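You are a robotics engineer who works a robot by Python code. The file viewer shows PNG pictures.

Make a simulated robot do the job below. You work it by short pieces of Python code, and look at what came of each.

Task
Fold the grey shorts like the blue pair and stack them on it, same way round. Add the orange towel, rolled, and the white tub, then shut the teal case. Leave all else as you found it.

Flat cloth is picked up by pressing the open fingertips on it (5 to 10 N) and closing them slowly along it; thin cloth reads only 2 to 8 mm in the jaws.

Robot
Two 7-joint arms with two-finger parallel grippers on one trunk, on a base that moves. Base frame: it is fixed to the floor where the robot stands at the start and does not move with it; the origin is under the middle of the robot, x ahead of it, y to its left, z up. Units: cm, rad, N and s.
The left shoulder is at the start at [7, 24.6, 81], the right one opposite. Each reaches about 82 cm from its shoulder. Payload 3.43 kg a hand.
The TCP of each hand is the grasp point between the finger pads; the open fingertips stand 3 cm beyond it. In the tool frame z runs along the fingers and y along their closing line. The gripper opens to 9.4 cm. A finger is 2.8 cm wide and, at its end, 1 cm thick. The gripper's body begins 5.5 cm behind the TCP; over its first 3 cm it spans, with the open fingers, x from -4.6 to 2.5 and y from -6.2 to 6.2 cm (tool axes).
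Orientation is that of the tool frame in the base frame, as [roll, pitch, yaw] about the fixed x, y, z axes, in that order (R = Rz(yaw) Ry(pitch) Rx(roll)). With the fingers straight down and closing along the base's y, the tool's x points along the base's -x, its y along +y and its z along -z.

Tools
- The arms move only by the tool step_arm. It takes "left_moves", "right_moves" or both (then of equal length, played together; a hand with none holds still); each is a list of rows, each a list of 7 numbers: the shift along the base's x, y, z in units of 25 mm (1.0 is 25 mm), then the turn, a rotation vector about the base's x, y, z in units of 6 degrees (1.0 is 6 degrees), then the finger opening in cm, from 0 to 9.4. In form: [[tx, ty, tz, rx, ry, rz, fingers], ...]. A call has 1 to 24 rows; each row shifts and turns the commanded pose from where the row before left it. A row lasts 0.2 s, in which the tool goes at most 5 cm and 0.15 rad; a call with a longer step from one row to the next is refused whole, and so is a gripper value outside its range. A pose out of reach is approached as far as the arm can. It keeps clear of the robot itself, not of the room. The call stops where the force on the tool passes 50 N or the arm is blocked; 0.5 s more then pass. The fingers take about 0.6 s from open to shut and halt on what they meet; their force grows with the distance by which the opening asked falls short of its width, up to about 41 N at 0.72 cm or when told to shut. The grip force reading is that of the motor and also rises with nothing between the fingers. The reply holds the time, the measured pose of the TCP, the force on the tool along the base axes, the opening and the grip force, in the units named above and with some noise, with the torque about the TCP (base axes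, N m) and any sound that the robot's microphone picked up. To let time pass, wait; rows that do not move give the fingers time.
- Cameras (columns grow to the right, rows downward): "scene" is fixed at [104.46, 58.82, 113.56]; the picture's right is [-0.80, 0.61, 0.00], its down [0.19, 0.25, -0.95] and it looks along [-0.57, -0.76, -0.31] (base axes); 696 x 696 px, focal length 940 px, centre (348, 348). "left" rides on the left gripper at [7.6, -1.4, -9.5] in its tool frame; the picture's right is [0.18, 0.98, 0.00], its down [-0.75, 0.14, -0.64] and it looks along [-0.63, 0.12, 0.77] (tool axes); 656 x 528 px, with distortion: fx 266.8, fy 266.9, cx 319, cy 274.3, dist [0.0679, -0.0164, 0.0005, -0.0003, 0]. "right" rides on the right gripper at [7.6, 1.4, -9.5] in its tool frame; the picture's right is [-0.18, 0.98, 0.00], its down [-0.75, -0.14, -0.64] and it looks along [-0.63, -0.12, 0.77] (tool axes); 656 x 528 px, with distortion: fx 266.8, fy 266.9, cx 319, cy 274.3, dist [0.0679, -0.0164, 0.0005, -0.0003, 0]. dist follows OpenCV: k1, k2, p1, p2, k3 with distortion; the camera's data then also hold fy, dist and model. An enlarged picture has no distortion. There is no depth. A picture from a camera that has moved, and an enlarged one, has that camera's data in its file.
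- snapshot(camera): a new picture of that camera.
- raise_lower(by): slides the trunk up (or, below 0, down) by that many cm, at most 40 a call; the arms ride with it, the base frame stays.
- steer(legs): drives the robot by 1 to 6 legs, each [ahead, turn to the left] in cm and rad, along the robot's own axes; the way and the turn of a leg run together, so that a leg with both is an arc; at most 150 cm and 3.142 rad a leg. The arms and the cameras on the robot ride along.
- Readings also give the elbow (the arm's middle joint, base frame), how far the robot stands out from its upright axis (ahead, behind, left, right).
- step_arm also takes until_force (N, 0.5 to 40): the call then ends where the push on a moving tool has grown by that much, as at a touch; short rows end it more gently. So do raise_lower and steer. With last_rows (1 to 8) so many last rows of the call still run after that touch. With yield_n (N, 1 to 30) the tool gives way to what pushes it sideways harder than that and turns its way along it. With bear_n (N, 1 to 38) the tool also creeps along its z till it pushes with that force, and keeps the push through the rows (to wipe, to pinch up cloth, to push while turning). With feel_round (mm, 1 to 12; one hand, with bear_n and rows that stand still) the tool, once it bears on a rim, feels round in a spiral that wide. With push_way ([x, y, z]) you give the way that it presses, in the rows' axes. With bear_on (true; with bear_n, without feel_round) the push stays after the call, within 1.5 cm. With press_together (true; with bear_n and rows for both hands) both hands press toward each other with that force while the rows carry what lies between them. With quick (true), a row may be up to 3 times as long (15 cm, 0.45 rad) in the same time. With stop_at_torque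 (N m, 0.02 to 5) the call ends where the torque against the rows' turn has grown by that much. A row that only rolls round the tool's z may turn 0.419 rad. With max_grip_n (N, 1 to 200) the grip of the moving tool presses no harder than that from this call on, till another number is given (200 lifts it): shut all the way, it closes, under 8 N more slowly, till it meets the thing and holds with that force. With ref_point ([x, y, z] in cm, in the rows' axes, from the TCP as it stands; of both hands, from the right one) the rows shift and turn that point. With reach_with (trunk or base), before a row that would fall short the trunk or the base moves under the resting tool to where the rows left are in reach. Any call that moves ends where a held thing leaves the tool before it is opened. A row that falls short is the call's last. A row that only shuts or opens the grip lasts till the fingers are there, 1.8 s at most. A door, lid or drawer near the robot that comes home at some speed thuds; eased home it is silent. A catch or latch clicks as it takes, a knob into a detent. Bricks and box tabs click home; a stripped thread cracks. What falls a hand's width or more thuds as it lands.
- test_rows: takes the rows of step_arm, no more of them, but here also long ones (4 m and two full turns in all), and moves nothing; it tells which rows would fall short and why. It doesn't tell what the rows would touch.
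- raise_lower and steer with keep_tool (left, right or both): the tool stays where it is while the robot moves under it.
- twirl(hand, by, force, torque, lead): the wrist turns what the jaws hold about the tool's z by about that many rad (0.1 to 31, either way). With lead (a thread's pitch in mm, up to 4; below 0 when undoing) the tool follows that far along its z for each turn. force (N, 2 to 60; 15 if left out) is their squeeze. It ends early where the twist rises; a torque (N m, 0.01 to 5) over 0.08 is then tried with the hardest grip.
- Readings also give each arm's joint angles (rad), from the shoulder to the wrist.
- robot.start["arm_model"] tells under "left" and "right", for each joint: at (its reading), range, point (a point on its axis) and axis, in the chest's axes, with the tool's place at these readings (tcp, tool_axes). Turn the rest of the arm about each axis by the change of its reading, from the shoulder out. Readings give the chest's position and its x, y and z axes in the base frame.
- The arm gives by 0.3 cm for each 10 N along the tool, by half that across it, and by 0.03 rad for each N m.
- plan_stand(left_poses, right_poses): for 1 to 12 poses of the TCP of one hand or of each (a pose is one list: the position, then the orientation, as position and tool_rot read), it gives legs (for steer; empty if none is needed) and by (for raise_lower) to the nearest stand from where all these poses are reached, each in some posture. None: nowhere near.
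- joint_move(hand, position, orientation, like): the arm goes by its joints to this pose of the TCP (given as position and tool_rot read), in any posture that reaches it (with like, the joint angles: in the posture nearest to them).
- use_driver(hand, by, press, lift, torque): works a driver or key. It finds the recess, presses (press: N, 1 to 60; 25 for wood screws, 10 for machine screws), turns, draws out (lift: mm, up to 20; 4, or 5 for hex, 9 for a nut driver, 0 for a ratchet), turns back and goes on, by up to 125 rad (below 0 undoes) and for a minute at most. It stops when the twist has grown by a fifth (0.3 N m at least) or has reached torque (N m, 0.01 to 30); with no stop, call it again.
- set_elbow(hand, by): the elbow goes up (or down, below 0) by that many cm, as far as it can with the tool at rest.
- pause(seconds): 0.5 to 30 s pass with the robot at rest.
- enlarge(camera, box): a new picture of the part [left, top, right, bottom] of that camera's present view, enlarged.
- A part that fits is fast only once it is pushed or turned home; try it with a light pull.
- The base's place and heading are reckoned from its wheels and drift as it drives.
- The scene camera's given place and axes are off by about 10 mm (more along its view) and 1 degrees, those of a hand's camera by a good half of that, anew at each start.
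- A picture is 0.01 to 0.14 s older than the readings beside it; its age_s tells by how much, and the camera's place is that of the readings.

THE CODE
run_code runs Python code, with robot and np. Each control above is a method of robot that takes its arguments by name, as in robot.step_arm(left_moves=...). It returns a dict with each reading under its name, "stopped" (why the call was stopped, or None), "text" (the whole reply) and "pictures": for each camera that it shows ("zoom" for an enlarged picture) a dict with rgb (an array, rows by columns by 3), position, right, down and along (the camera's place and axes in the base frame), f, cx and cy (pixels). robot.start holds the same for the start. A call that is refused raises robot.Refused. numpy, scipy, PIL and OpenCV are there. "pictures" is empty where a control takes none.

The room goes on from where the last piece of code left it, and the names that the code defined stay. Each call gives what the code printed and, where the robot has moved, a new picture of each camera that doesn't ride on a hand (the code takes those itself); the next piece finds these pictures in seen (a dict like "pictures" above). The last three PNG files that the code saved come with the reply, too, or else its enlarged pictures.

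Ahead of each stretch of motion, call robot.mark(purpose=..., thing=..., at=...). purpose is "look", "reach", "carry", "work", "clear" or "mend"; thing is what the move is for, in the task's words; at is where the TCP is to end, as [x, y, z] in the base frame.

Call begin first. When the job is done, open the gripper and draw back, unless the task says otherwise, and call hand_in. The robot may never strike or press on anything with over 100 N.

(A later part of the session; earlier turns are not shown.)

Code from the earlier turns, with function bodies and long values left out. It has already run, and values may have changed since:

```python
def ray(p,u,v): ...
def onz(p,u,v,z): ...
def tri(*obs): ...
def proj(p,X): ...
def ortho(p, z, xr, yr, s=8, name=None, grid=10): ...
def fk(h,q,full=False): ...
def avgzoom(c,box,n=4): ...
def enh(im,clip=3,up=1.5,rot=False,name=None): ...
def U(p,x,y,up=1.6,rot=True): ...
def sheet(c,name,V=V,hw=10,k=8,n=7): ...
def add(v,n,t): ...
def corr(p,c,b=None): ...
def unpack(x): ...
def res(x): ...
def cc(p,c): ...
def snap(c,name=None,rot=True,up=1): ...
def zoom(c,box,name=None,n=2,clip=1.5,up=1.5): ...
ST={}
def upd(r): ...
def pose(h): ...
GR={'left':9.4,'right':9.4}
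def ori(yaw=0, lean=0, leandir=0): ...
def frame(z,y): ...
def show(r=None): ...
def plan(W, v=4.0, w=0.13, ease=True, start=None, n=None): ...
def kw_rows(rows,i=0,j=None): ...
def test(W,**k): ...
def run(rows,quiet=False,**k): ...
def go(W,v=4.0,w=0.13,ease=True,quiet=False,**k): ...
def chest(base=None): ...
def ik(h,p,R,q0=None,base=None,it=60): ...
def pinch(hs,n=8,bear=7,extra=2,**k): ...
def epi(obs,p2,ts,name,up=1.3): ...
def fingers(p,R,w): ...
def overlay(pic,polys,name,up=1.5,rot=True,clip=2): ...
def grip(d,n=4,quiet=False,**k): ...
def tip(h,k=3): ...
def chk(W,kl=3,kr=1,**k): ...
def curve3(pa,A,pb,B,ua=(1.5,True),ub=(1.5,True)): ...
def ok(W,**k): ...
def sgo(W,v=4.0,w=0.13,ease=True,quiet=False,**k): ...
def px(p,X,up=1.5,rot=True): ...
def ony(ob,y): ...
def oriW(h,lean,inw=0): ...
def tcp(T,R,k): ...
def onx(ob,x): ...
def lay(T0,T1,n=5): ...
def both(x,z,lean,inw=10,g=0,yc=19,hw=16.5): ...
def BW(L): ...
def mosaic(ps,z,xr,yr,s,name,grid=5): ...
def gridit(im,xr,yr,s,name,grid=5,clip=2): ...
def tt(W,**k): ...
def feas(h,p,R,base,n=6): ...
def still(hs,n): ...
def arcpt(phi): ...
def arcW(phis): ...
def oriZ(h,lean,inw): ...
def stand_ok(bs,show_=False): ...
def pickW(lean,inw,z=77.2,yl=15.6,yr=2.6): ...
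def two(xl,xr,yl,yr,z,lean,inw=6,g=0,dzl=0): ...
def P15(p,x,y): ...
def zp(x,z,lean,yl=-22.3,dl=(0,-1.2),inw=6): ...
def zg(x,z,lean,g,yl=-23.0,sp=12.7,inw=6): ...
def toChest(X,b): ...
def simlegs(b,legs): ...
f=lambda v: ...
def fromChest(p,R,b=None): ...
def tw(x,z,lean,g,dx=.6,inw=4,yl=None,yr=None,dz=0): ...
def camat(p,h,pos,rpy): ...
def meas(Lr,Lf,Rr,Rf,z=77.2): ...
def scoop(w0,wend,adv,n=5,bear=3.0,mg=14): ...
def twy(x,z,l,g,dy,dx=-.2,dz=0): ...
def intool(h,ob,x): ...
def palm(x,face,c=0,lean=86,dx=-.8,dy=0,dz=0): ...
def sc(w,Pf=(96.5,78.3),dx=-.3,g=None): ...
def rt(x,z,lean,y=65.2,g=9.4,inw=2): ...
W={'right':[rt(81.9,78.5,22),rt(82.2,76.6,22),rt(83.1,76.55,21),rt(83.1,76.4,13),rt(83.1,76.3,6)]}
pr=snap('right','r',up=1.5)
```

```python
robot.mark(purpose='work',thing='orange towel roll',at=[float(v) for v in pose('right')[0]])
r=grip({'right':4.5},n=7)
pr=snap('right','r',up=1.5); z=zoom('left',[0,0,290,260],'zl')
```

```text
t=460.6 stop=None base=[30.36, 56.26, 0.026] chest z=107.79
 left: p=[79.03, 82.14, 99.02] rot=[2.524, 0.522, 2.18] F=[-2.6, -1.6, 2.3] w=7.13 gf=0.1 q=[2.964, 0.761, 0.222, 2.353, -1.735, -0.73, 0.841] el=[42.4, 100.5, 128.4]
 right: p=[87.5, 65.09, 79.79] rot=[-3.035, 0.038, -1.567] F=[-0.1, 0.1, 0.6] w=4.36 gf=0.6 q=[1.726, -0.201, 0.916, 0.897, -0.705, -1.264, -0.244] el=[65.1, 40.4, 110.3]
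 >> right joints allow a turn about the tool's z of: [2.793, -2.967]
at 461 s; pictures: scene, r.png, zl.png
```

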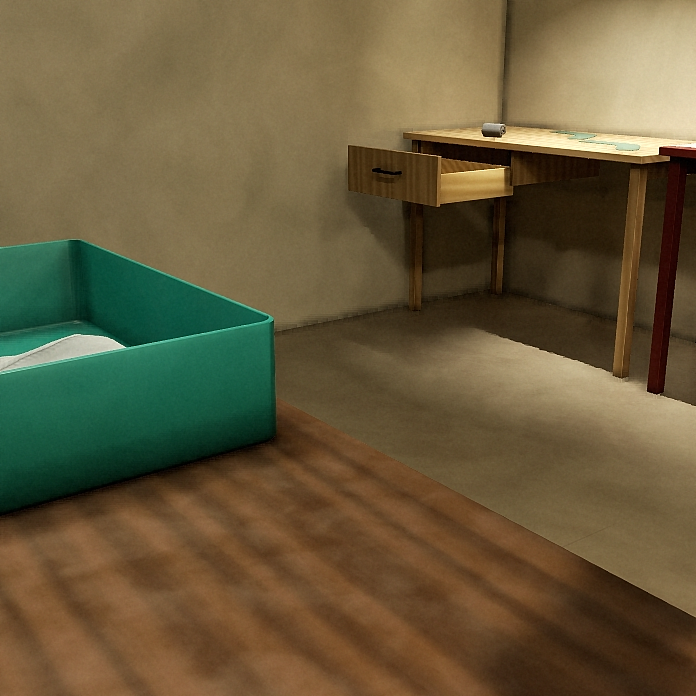

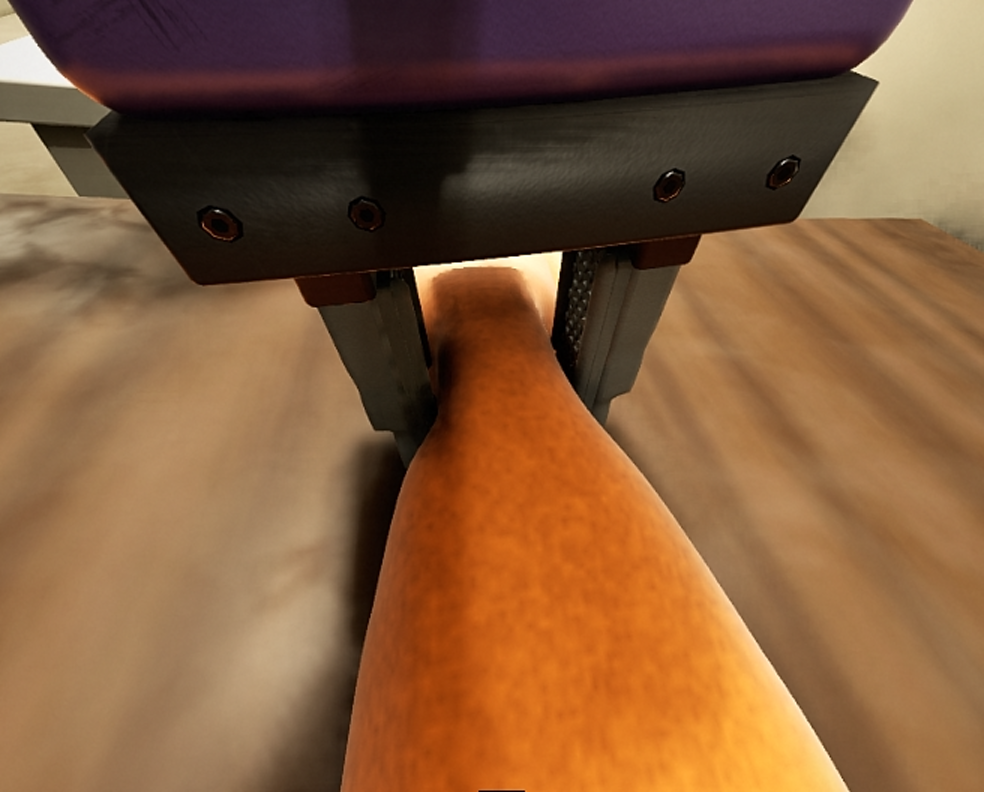

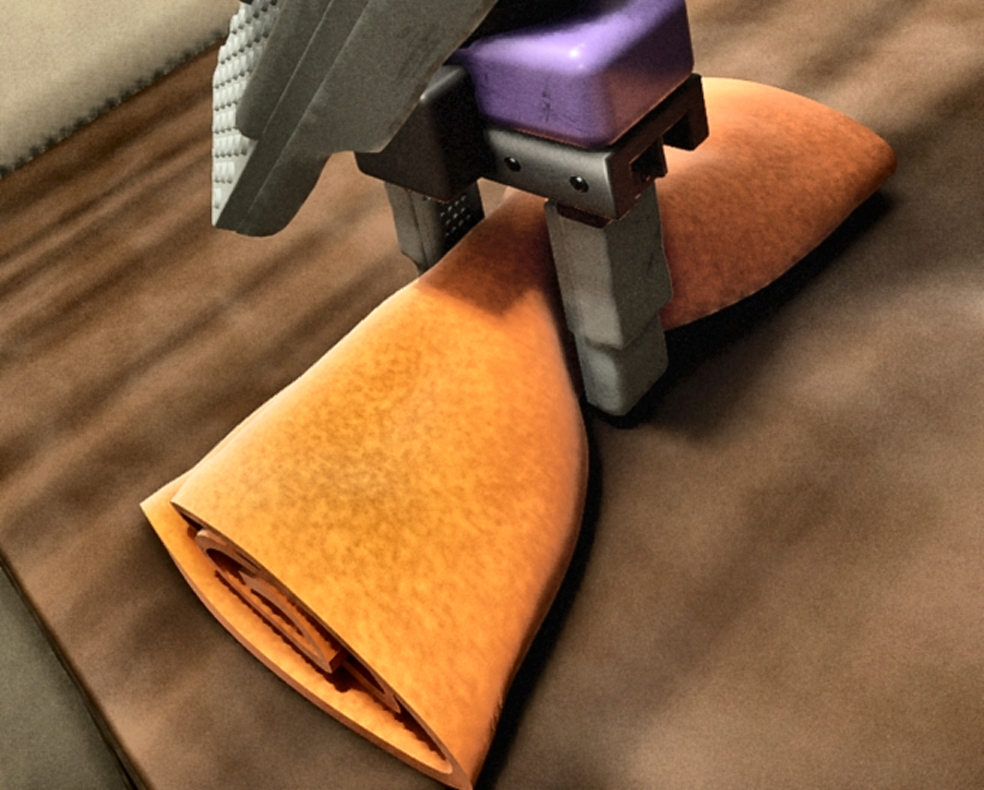

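```python
r=run({'right':np.array([[0,0,0,0,0,0,0.0]]*6)},False,max_grip_n=15)
pr=snap('right','r',up=1.5); z=zoom('left',[0,0,290,260],'zl')
```

```text
t=463.9 stop=None base=[30.36, 56.26, 0.026] chest z=107.79
 left: p=[79.01, 82.14, 99.04] rot=[2.524, 0.522, 2.18] F=[-2.6, -1.6, 2.2] w=7.13 gf=0.1 q=[2.964, 0.761, 0.222, 2.353, -1.735, -0.73, 0.841] el=[42.4, 100.5, 128.4]
 right: p=[87.44, 65.11, 79.84] rot=[-3.033, 0.037, -1.564] F=[0.1, -0.8, 1.8] w=2.84 gf=12.0 q=[1.73, -0.201, 0.913, 0.902, -0.705, -1.26, -0.246] el=[65.1, 40.4, 110.41]
 >> right joints allow a turn about the tool's z of: [2.793, -2.967]
at 464 s; pictures: scene, r.png, zl.png
```

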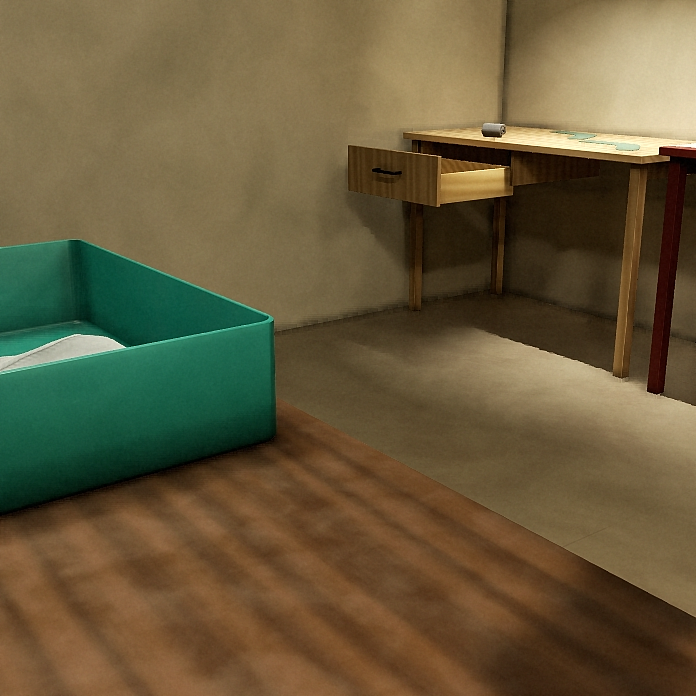

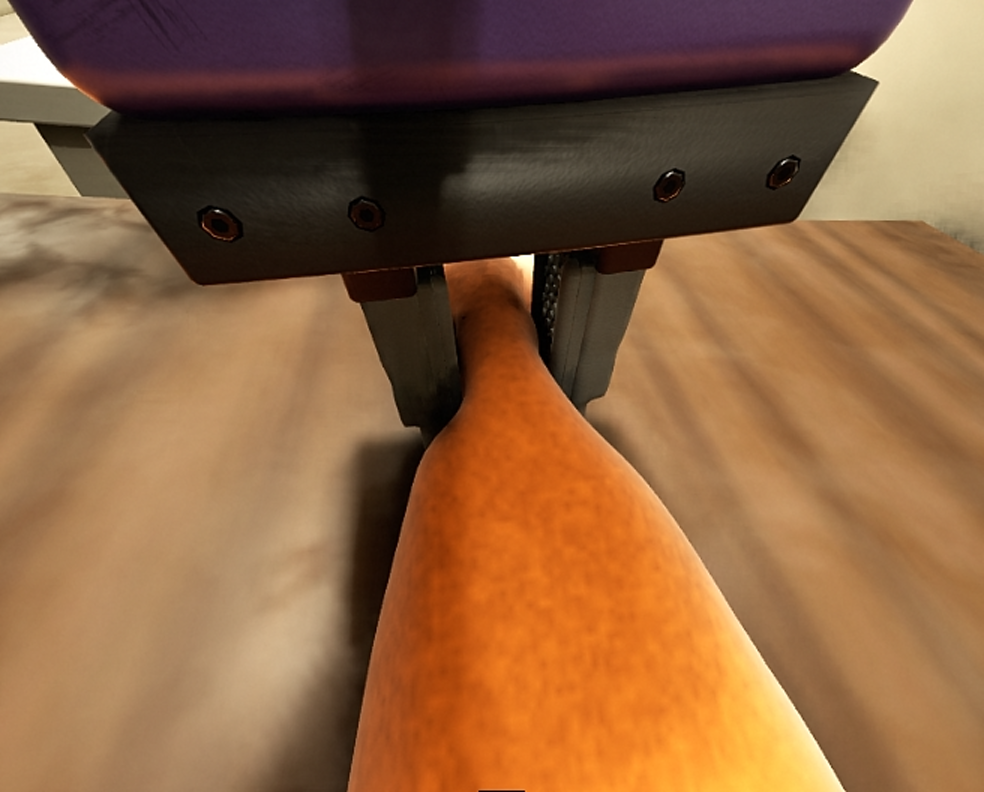

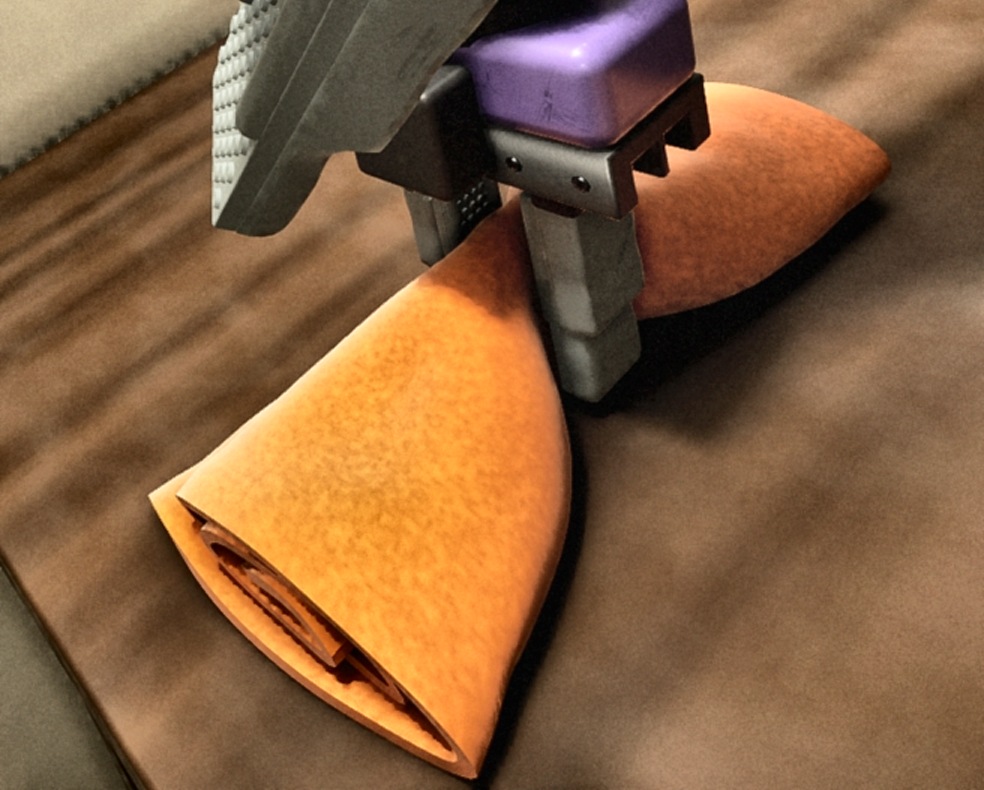

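```python
p,R=pose('right'); print(GR)
W={'right':[(p+[-0.3,0,6],oriW('right',5,2),0.0)]}
robot.mark(purpose='carry',thing='orange towel roll',at=[float(v) for v in W['right'][-1][0]])
r=sgo(W,v=1.2,w=0.06)
pr=snap('right','r',up=1.5); z=zoom('left',[0,0,290,290],'zl')
```

```text
{'left': 7.0, 'right': 0.0}
t=466.0 stop=None base=[30.36, 56.26, 0.026] chest z=107.77
 left: p=[79.05, 82.15, 99.02] rot=[2.524, 0.522, 2.18] F=[-2.7, -1.6, 2.4] w=7.13 gf=0.1 q=[2.964, 0.761, 0.222, 2.353, -1.733, -0.73, 0.841] el=[42.4, 100.5, 128.4]
 right: p=[87.16, 65.12, 85.74] rot=[-3.058, 0.031, -1.571] F=[0.1, -0.2, -1.8] w=2.74 gf=12.1 q=[1.833, -0.168, 0.981, 0.941, -0.616, -1.395, -0.201] el=[64.9, 39.6, 113.5]
 >> right joints allow a turn about the tool's z of: [2.618, -2.967]
at 466 s; pictures: scene, r.png, zl.png
```

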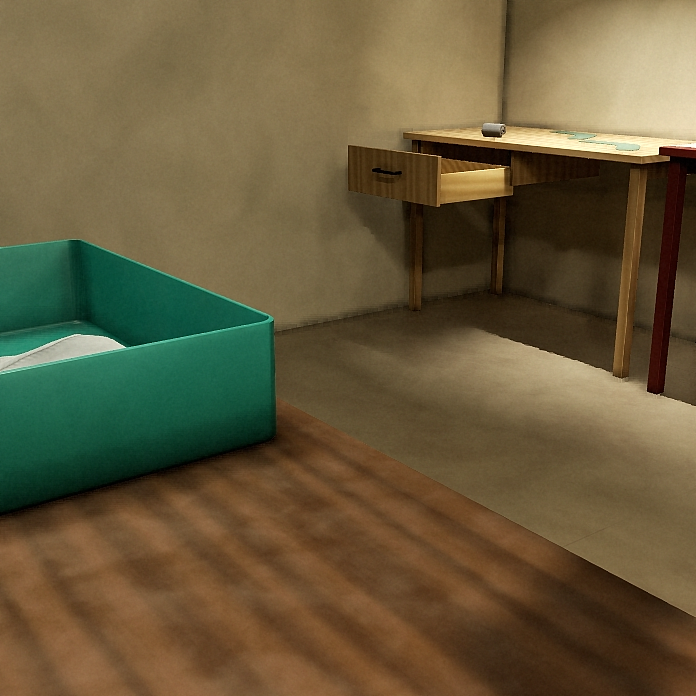

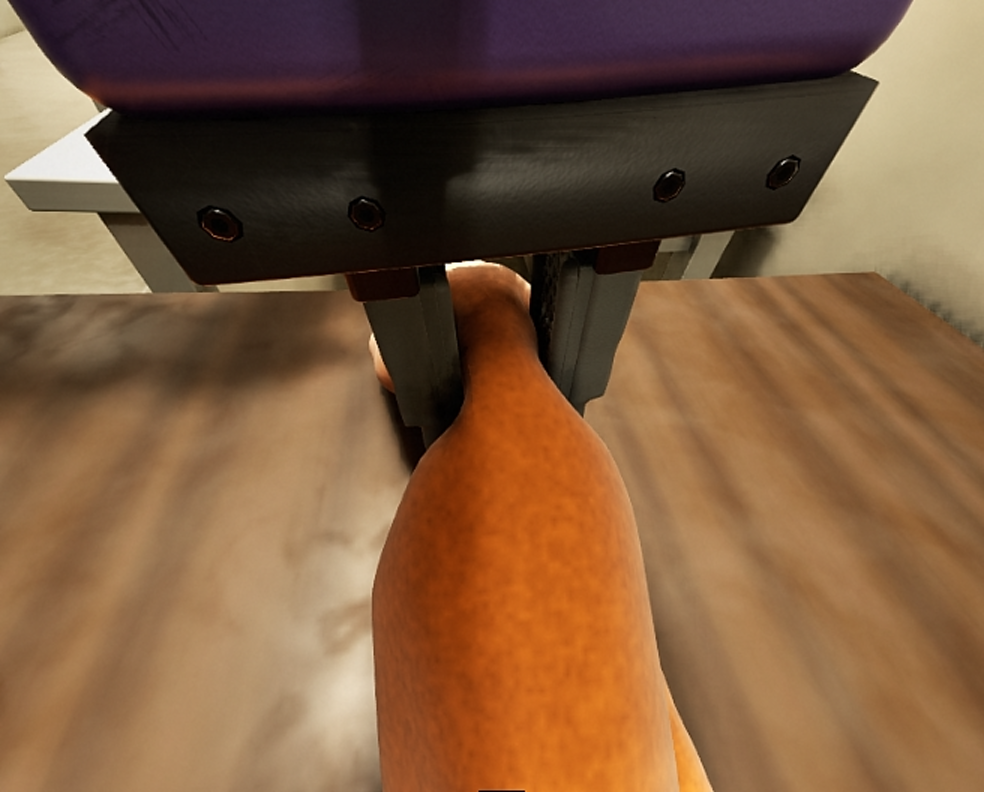

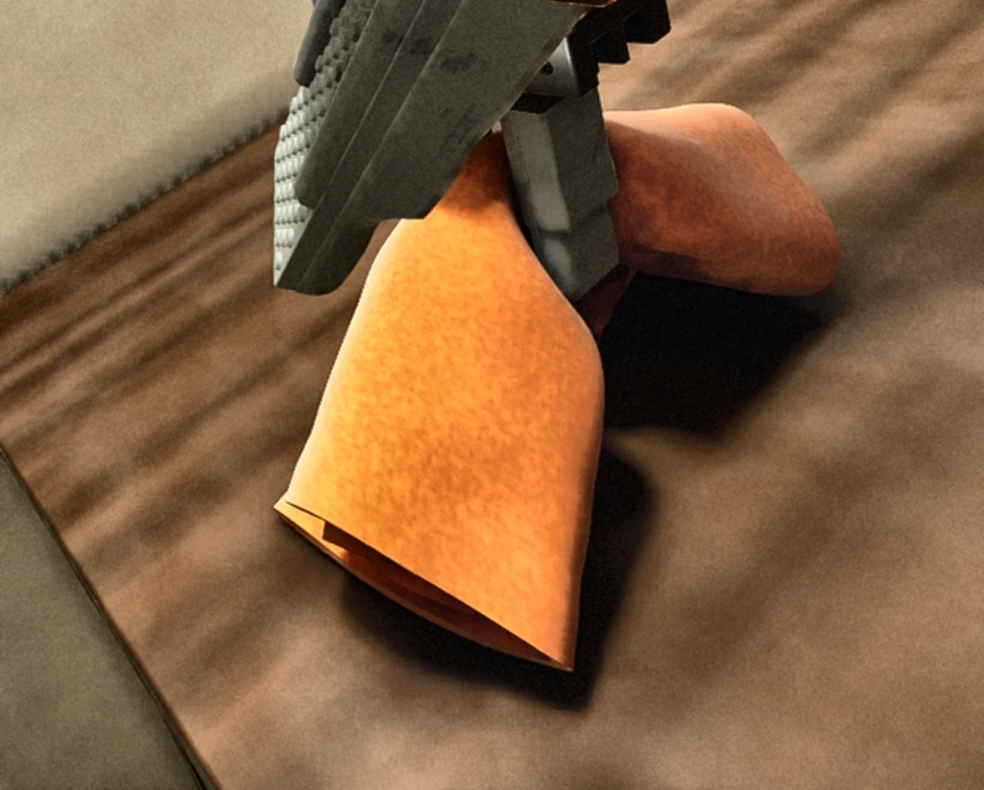

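```python
for (x,y) in [(278,508),(572,668),(830,270)]:
    print([np.round(onz(*U(z,x,y,1.5),zz),1) for zz in (76.5,78,79.5)])
p,R=pose('right')
W={'right':[(p+[-0.3,0,5],oriW('right',3,1),0.0)]}
robot.mark(purpose='carry',thing='orange towel roll',at=[float(v) for v in W['right'][-1][0]])
r=sgo(W,v=1.2,w=0.06)
pr=snap('right','r',up=1.5); pl=snap('left'); z=zoom('left',[0,40,290,330],'zl')
```

```text
[array([92.8, 76.1, 76.5]), array([91.4, 76.7, 78. ]), array([89.9, 77.3, 79.5])]
[array([82.5, 74.3, 76.5]), array([81.6, 75. , 78. ]), array([80.8, 75.7, 79.5])]
[array([83.9, 54.4, 76.5]), array([82.9, 56.3, 78. ]), array([82. , 58.2, 79.5])]
t=467.9 stop=None base=[30.36, 56.26, 0.026] chest z=107.77
 left: p=[79.05, 82.15, 99.02] rot=[2.524, 0.522, 2.18] F=[-2.7, -1.5, 2.2] w=7.13 gf=0.0 q=[2.964, 0.761, 0.222, 2.353, -1.733, -0.73, 0.841] el=[42.4, 100.5, 128.4]
 right: p=[86.88, 65.07, 90.77] rot=[-3.089, 0.016, -1.571] F=[0.3, -0.3, -1.5] w=2.74 gf=11.9 q=[1.911, -0.173, 1.014, 0.909, -0.494, -1.541, -0.18] el=[64.3, 39.7, 115.7]
 >> right joints allow a turn about the tool's z of: [2.618, -3.142]
at 469 s; pictures: scene, r.png, zl.png
```

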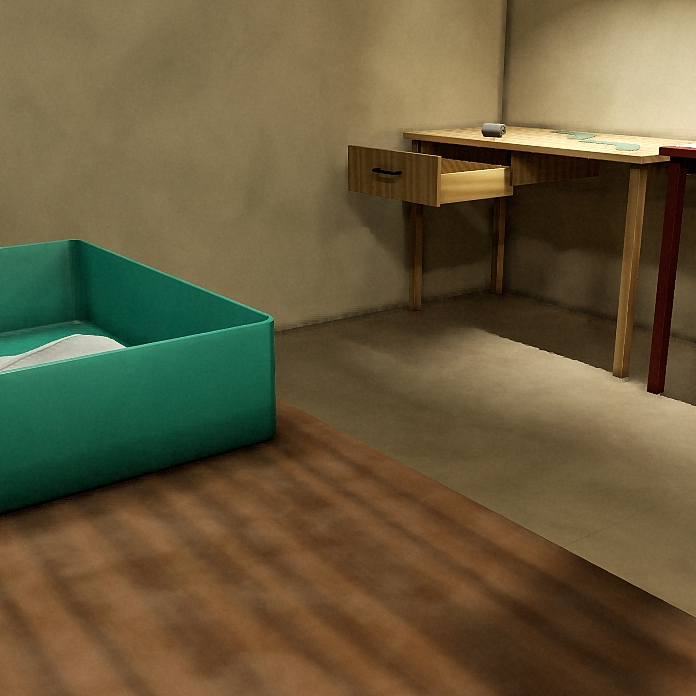

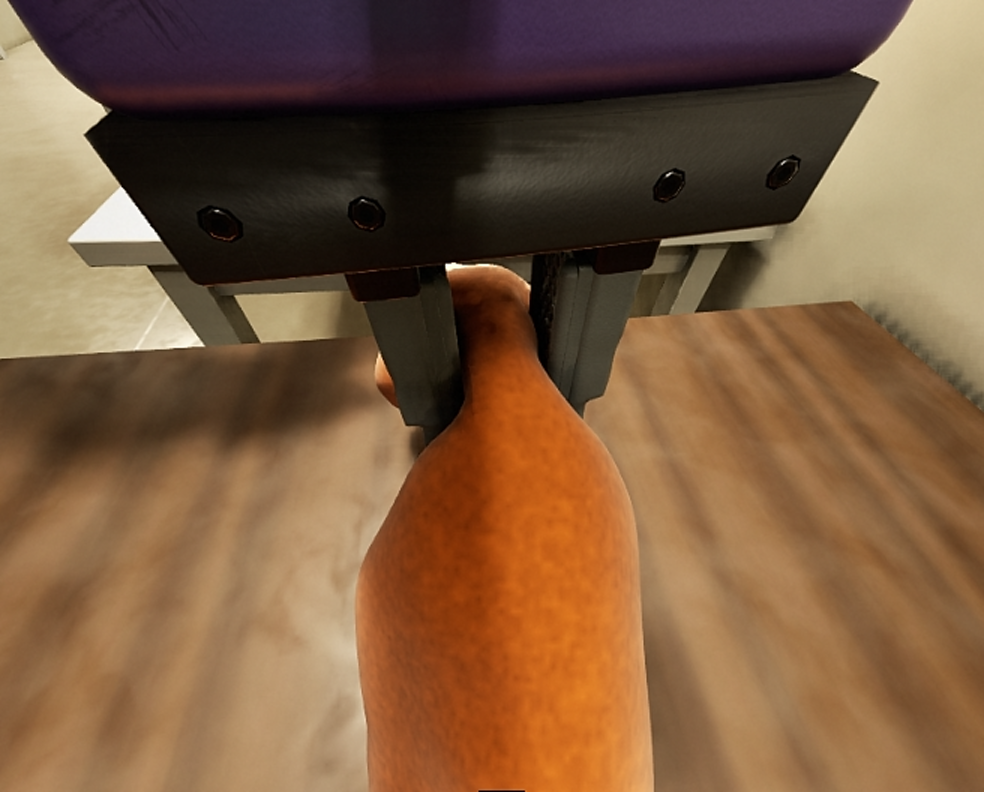

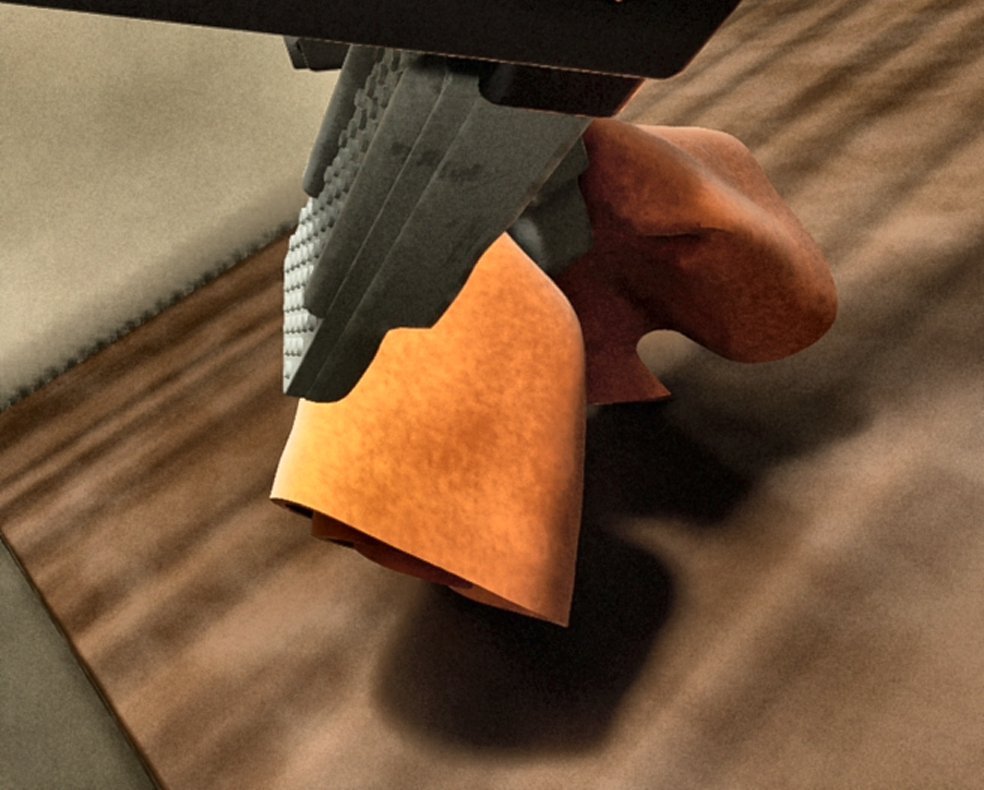

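```python
for (x,y) in [(568,626),(272,498),(670,396),(835,300)]:
    print([np.round(onz(*U(z,x,y,1.5),zz),1) for zz in (76.3,79,82,84.5)])
for B in [(38,-50,0,112),(38,-50,0,108)]:
  print(B)
  for nm,h,p,R in [('carry','right',(74.5,-74,106),ori(0)),('over','right',(74.5,-70,97),ori(0)),('place','right',(74.5,-62.5,80),ori(0,15,-90)),
     ('tub','right',(110,-84,84),ori(0,25,0)),('tub2','right',(110,-84,84),ori(0,40,0)),('tubplace','right',(76,-54.5,84),ori(70,25,70)),('tubplace0','right',(80,-54.5,84),ori(0,25,0)),
     ('watch','left',(76,-40,104),ori(-85,35,-85)),('lid','left',(99,-35,123),ori(0,60,0))]:
    q,e,el=feas(h,np.array(p,float),R,B); print(' ',nm,round(e,2),np.round(el,0),np.round(q,2))
```

```text
[array([85.2, 70.1, 76.3]), array([83.4, 71.9, 79. ]), array([81.4, 73.8, 82. ]), array([79.7, 75.4, 84.5])]
[array([98.5, 71.9, 76.3]), array([95.3, 73.5, 79. ]), array([91.7, 75.2, 82. ]), array([88.7, 76.7, 84.5])]
[array([88.1, 57.5, 76.3]), array([86. , 60.6, 79. ]), array([83.6, 64.1, 82. ]), array([81.7, 67. , 84.5])]
[array([85.8, 48.5, 76.3]), array([83.9, 52.6, 79. ]), array([81.9, 57.1, 82. ]), array([80.1, 60.9, 84.5])]
(38, -50, 0, 112)
  carry 0.0 [ 51. -98. 129.] [ 2.94  0.97  0.54  2.26 -0.43 -1.69  1.38]
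  over 0.0 [ 55. -89. 136.] [ 2.86  0.54  0.35  2.34 -0.53 -1.03  1.11]
  place 0.0 [ 67. -67. 130.] [ 2.35 -0.23  0.43  2.09 -0.68 -0.61  1.42]
  tub 0.02 [ 72. -86. 115.] [ 1.78  0.47  0.62  0.91 -0.72 -0.76  0.41]
  tub2 0.0 [ 71. -86. 118.] [ 1.92  0.46  0.36  1.17 -1.13 -0.23  0.7 ]
  tubplace 0.02 [ 68. -81. 128.] [ 2.27  0.29  0.55  2.24 -1.76 -0.24  0.76]
  tubplace0 0.01 [ 62. -63. 132.] [ 2.53 -0.37  0.52  2.14 -1.7  -0.33  2.45]
  watch 0.0 [ 56.  -2. 126.] [ 2.61  0.99  0.75  2.3  -0.51 -0.94 -0.38]
  lid 0.01 [ 55. -16. 137.] [ 2.84  0.39  0.61  1.79 -1.31 -0.79  1.46]
(38, -50, 0, 108)
  carry 0.0 [ 51. -98. 125.] [ 2.93  0.99  0.65  2.19 -0.3  -1.85  1.45]
  over 0.02 [ 53. -90. 131.] [ 2.94  0.61  0.41  2.31 -0.43 -1.21  1.15]
  place 0.0 [ 65. -69. 128.] [ 2.46 -0.15  0.48  2.14 -0.61 -0.71  1.38]
  tub 0.01 [ 71. -87. 114.] [ 1.87  0.49  0.61  0.96 -0.71 -0.82  0.44]
  tub2 0.01 [ 70. -87. 117.] [ 2.01  0.5   0.39  1.23 -1.11 -0.32  0.68]
  tubplace 0.02 [ 66. -84. 125.] [ 2.35  0.4   0.62  2.28 -1.38 -0.36  0.45]
  tubplace0 0.01 [ 58. -63. 131.] [ 2.7  -0.37  0.55  2.18 -1.28 -0.24  2.03]
  watch 0.0 [ 55.  -2. 123.] [ 2.67  0.98  0.8   2.25 -0.39 -1.05 -0.34]
  lid 0.0 [ 55. -16. 134.] [ 2.85  0.4   0.65  1.7  -1.16 -0.86  1.33]
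at 469 s; pictures: none, as the robot has not moved
```

```python
b=ST['base'] if 'base' in ST else None
print([k for k in ST.keys()])
bx,by,bh=30.36,56.26,0.026
def B2W(v,b): 
    c,s=np.cos(b[2]),np.sin(b[2]);return np.array([b[0]+c*v[0]-s*v[1],b[1]+s*v[0]+c*v[1],v[2]])
b=(bx,by,bh);hd=np.degrees(bh)
W={'right':[(B2W((52,2,98),b),ori(70+hd),0.0),(B2W((39,-20,105),b),ori(hd),0.0)],
   'left':[(B2W((46,23,102),b),ori(-55+hd,42,-20+hd),7.5),(B2W((41,12,104),b),ori(-85+hd,35,-85+hd),9.0)]}
robot.mark(purpose='carry',thing='orange towel roll',at=[float(v) for v in W['right'][-1][0]])
r=sgo(W,v=2.5,w=0.09)
pl=snap('left','l',up=1.5); pr=snap('right','r',up=1.5)
```

```text
['stopped', 'time', 'left_position', 'left_tool_rot', 'left_ft_force', 'left_moment', 'left_grip_width', 'left_finger_force', 'left_joint angles', 'left_elbow', 'right_position', 'right_tool_rot', 'right_ft_force', 'right_moment', 'right_grip_width', 'right_finger_force', 'right_joint angles', 'right_elbow', 'trunk travel left (down, up)', 'robot x, y, heading', 'stands out', 'chest position', 'chest axes', "left joints allow a turn about the tool's z of", 'stopped in row 5 (left hand)', 'left_mean force', 'right_mean force', "right joints allow a turn about the tool's z of", 'left hand out of reach, approached as far as the arm can', 'stopped in row 7 (right hand)']
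t=473.9 stop=None base=[30.36, 56.26, 0.026] chest z=107.75
 left: p=[71.0, 69.26, 104.02] rot=[-3.14, 0.611, 1.681] F=[-0.1, 0.0, 0.8] w=9.04 gf=0.1 q=[2.492, 1.038, 0.932, 2.129, -0.419, -1.189, -0.342] el=[47.2, 104.9, 120.0]
 right: p=[69.86, 37.27, 105.01] rot=[-3.142, 0.0, -3.11] F=[-0.1, -0.1, -0.7] w=2.34 gf=12.0 q=[2.845, 0.752, 0.665, 2.089, -0.293, -1.644, 1.325] el=[46.7, 13.4, 128.5]
 >> left joints allow a turn about the tool's z of: [2.967, -3.84]
 >> right joints allow a turn about the tool's z of: [1.745, -5.411]
at 475 s; pictures: scene, l.png, r.png
```

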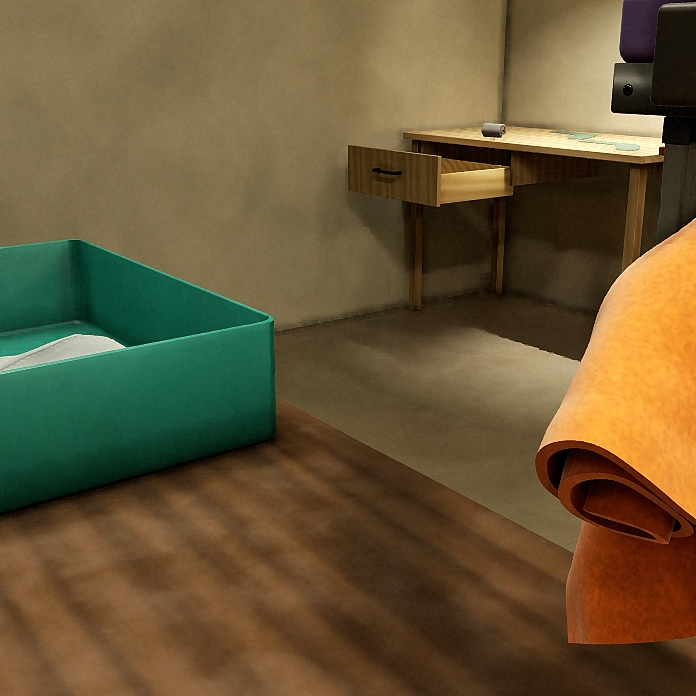

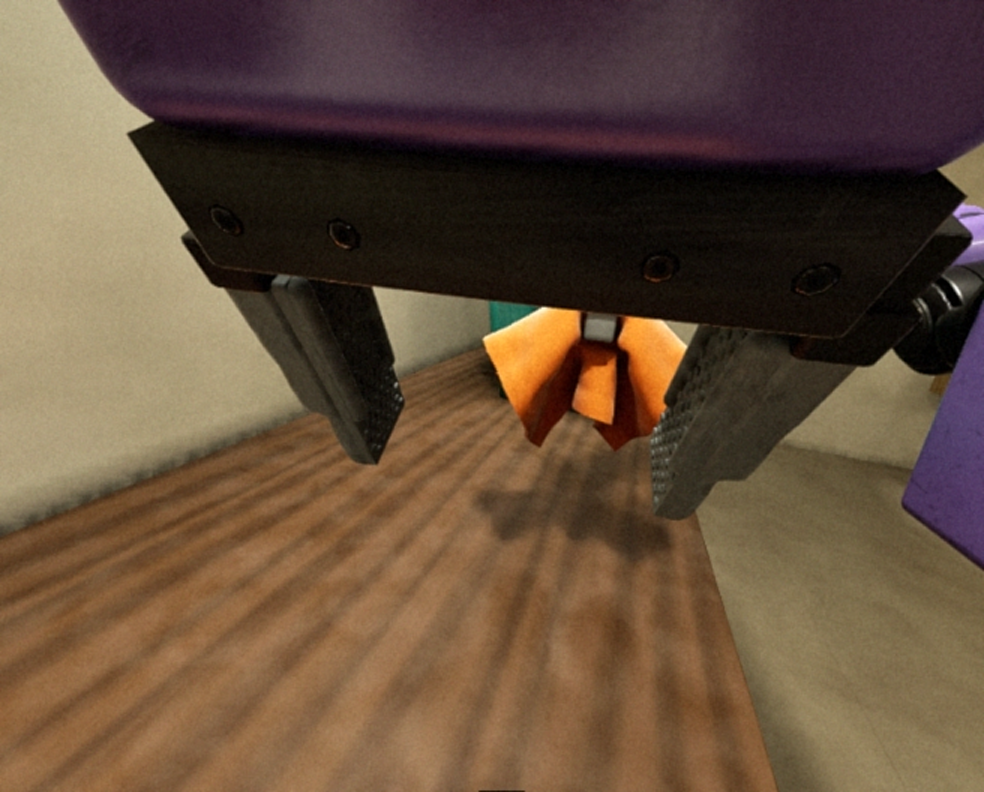

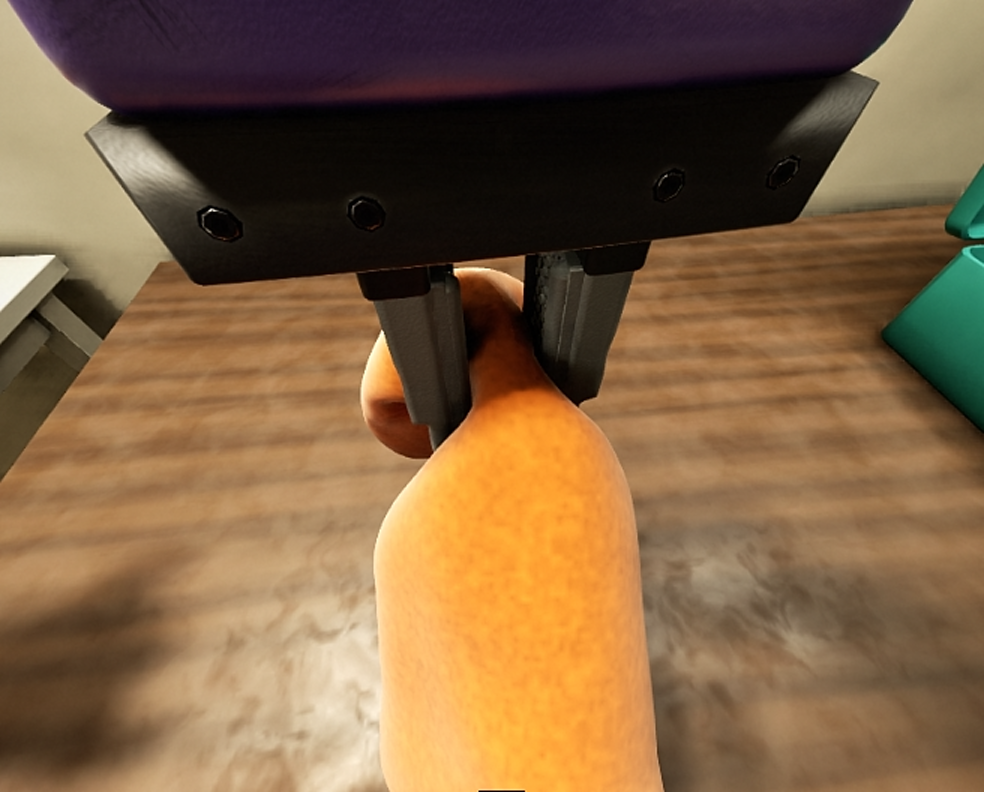

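```python
zl=zoom('left',[180,210,350,360],'zl')
zs=zoom('scene',[420,380,696,680],'zs')
print(ST['stands out'])
```

```text
[48.0, 27.0, 56.0, 51.0]
at 475 s; pictures: zl.png, zs.png
```

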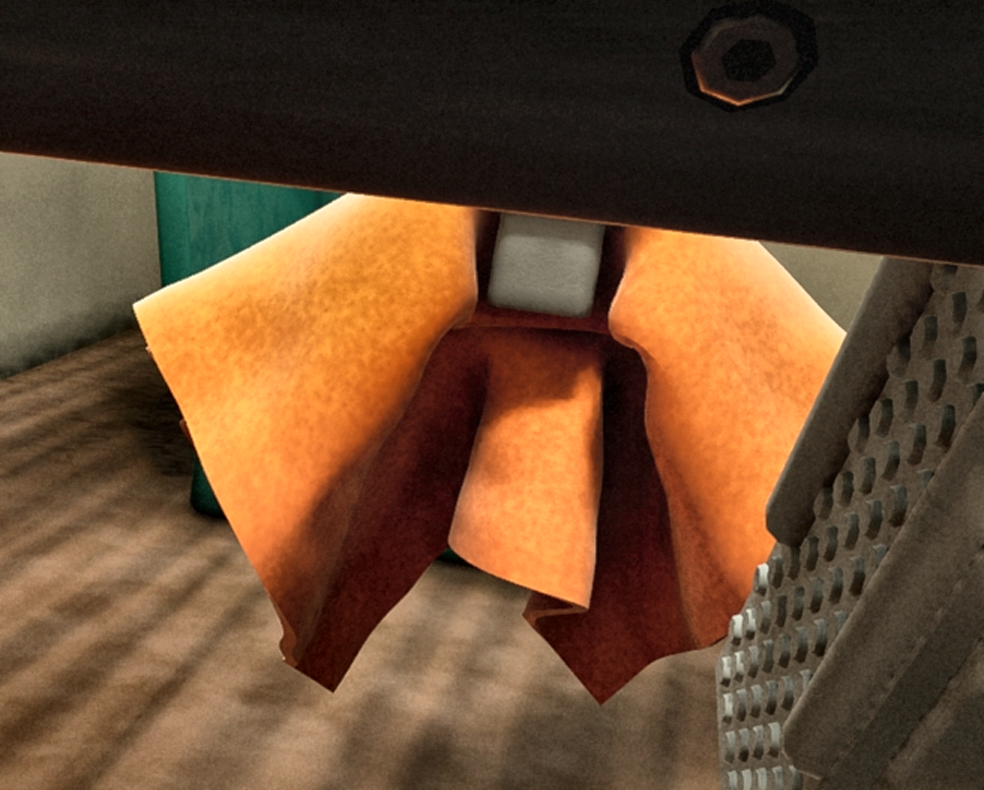

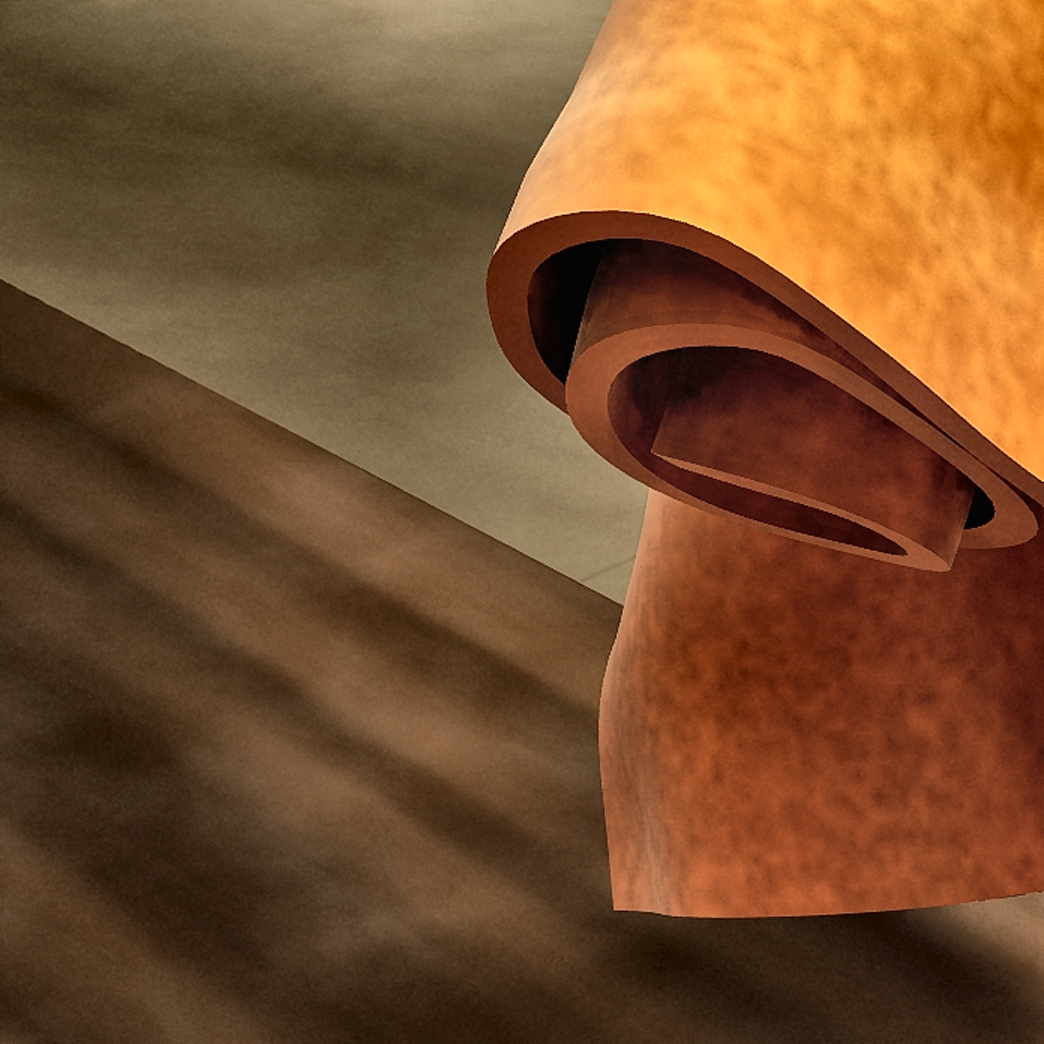

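```python
p,R=pose('right')
print('tail far corner',tri(U(zl,333,691,1.5),U(zs,612,910,1.5,False)))
print('top front far',tri(U(zl,134,305,1.5),U(zs,600,212,1.5,False)))
print('core',tri(U(zl,182,425,1.5),U(zs,680,325,1.5,False)))
for nm,(x,y) in dict(tf=(333,691),tn=(602,703),rearbot=(285,660),pleat=(450,543),pl2=(588,610),top=(134,305)).items():
    print(nm,[np.round(ony(U(zl,x,y,1.5),p[1]+dy)-p,1) for dy in (-4,0,4)])
```

```text
tail far corner (array([70.85,  0.86, 90.18]), [18.16, 18.16])
top front far (array([ 86.24,  10.14, 106.73]), [12.13, 12.13])
core (array([ 82.68,   8.27, 102.85]), [14.44, 14.44])
tf [array([  4.8,  -4. , -18.7]), array([  4.2,   0. , -16.9]), array([  3.7,   4. , -15.1])]
tn [array([ -4.4,  -4. , -17. ]), array([ -4.1,   0. , -15.4]), array([ -3.9,   4. , -13.7])]
rearbot [array([  6.6,  -4. , -17.9]), array([  6. ,   0. , -16.1]), array([  5.3,   4. , -14.4])]
pleat [array([  1.5,  -4. , -12.4]), array([  1.3,   0. , -11.1]), array([ 1. ,  4. , -9.9])]
pl2 [array([ -3.4,  -4. , -13.8]), array([ -3.2,   0. , -12.4]), array([ -3. ,   4. , -11.1])]
top [array([13.5, -4. , -5.9]), array([12.3,  0. , -5.2]), array([11. ,  4. , -4.5])]
at 475 s; pictures: none, as the robot has not moved
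```

```python
print({k:v for k,v in zs.items() if k!='rgb'}, zs['rgb'].shape)
sc0=snap('scene'); print({k:v for k,v in sc0.items() if k!='rgb'})
print(tri(U(zl,333,691,1.5),(sc0,568,642)))
```

```text
{'position': array([ 73.60149516,   0.19482723, 113.17092574]), 'right': array([-7.78603366e-01,  6.27555388e-01,  4.37927013e-04]), 'down': array([ 0.18949172,  0.23570587, -0.95317623]), 'along': array([-0.59823945, -0.74209025, -0.30244275]), 'f': 2181.2, 'cx': -111.4, 'cy': -74.2, 'age_s': 0.046} (696, 696, 3)
{'position': array([ 73.60149516,   0.19482723, 113.17092574]), 'right': array([-7.78603366e-01,  6.27555388e-01,  4.37927013e-04]), 'down': array([ 0.18949172,  0.23570587, -0.95317623]), 'along': array([-0.59823945, -0.74209025, -0.30244275]), 'f': 940.2, 'cx': 348.0, 'cy': 348.0, 'age_s': 0.046}
(array([70.85,  0.78, 90.14]), [18.16, 18.16])
at 475 s; pictures: none, as the robot has not moved
```

```python
b=np.array([-2,-0.7,0.0])
zs=zoom('scene',[420,380,696,680],'zs')
p,R=pose('right')
for nm,a,c in [('tail far corner',(333,691),(612,910)),('top front far',(134,305),(600,212)),('core',(182,425),(680,325))]:
    X,e=tri(U(zl,*a,1.5),U(zs,*c,1.5,False)); print(nm,np.round(X-p,1),e)
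```

```text
tail far corner [  4.7  -3.  -18.4] [0.18, 0.18]
top front far [11.8  1.5 -4.9] [0.01, 0.01]
core [ 9.7  1.1 -7.8] [0.79, 0.79]
at 475 s; pictures: zs.png
```

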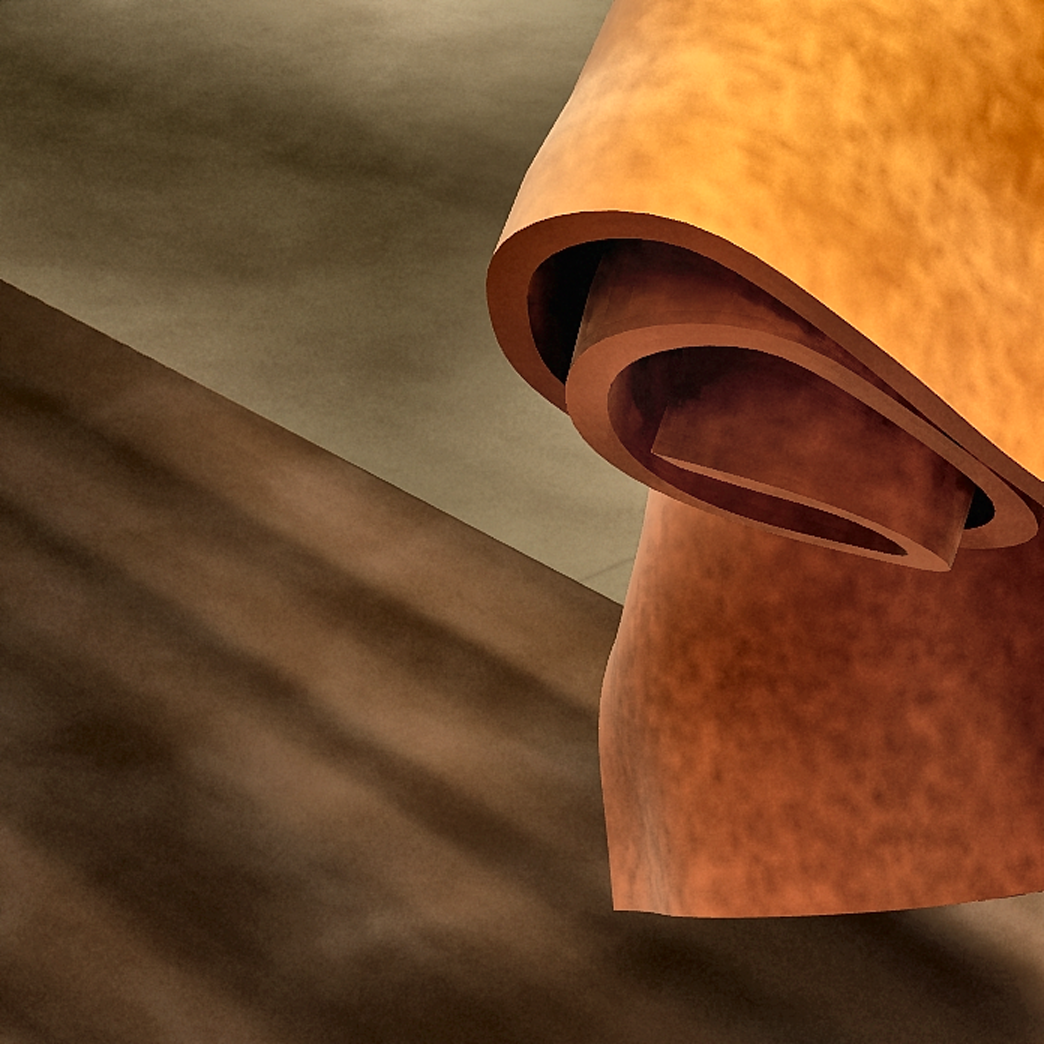

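```python
legs=[[0,-(np.pi/2+0.026)],[99.0,0],[8*np.pi/2,np.pi/2]]
e=simlegs((30.36,56.26,0.026),legs); print(e)
robot.mark(purpose='carry',thing='orange towel roll',at=[float(v) for v in B2W((39,-20,110),e)])
r=robot.raise_lower(by=5); upd(r); show(r)
r=robot.steer(legs=legs); upd(r); show(r)
pl=snap('left','l',up=1.5); pr=snap('right','r',up=1.5)
```

```text
[ 38.36 -50.74   0.  ]
t=476.4 stop=None base=[30.36, 56.26, 0.026] chest z=112.76
 left: p=[71.05, 69.28, 108.92] rot=[-3.14, 0.611, 1.681] F=[0.1, -0.7, 0.3] w=9.04 gf=0.1 q=[2.487, 1.04, 0.935, 2.129, -0.422, -1.189, -0.34] el=[47.2, 104.9, 125.0]
 right: p=[69.86, 37.31, 109.89] rot=[3.142, 0.0, -3.114] F=[0.0, -0.1, -1.1] w=2.34 gf=12.3 q=[2.843, 0.752, 0.665, 2.091, -0.297, -1.641, 1.328] el=[46.7, 13.4, 133.5]
t=489.6 stop=None base=[31.95, -50.46, -0.03] chest z=112.76
 left: p=[73.46, -39.79, 109.0] rot=[-3.14, 0.609, 1.632] F=[0.2, -0.1, 0.8] w=9.04 gf=0.0 q=[2.494, 1.042, 0.932, 2.135, -0.428, -1.185, -0.332] el=[51.7, -2.8, 125.0]
 right: p=[70.48, -71.74, 110.0] rot=[-3.14, 0.003, 3.112] F=[-0.5, 0.5, -1.1] w=2.21 gf=12.2 q=[2.852, 0.749, 0.658, 2.093, -0.295, -1.637, 1.326] el=[45.9, -94.1, 133.6]
at 490 s; pictures: scene, l.png, r.png
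```

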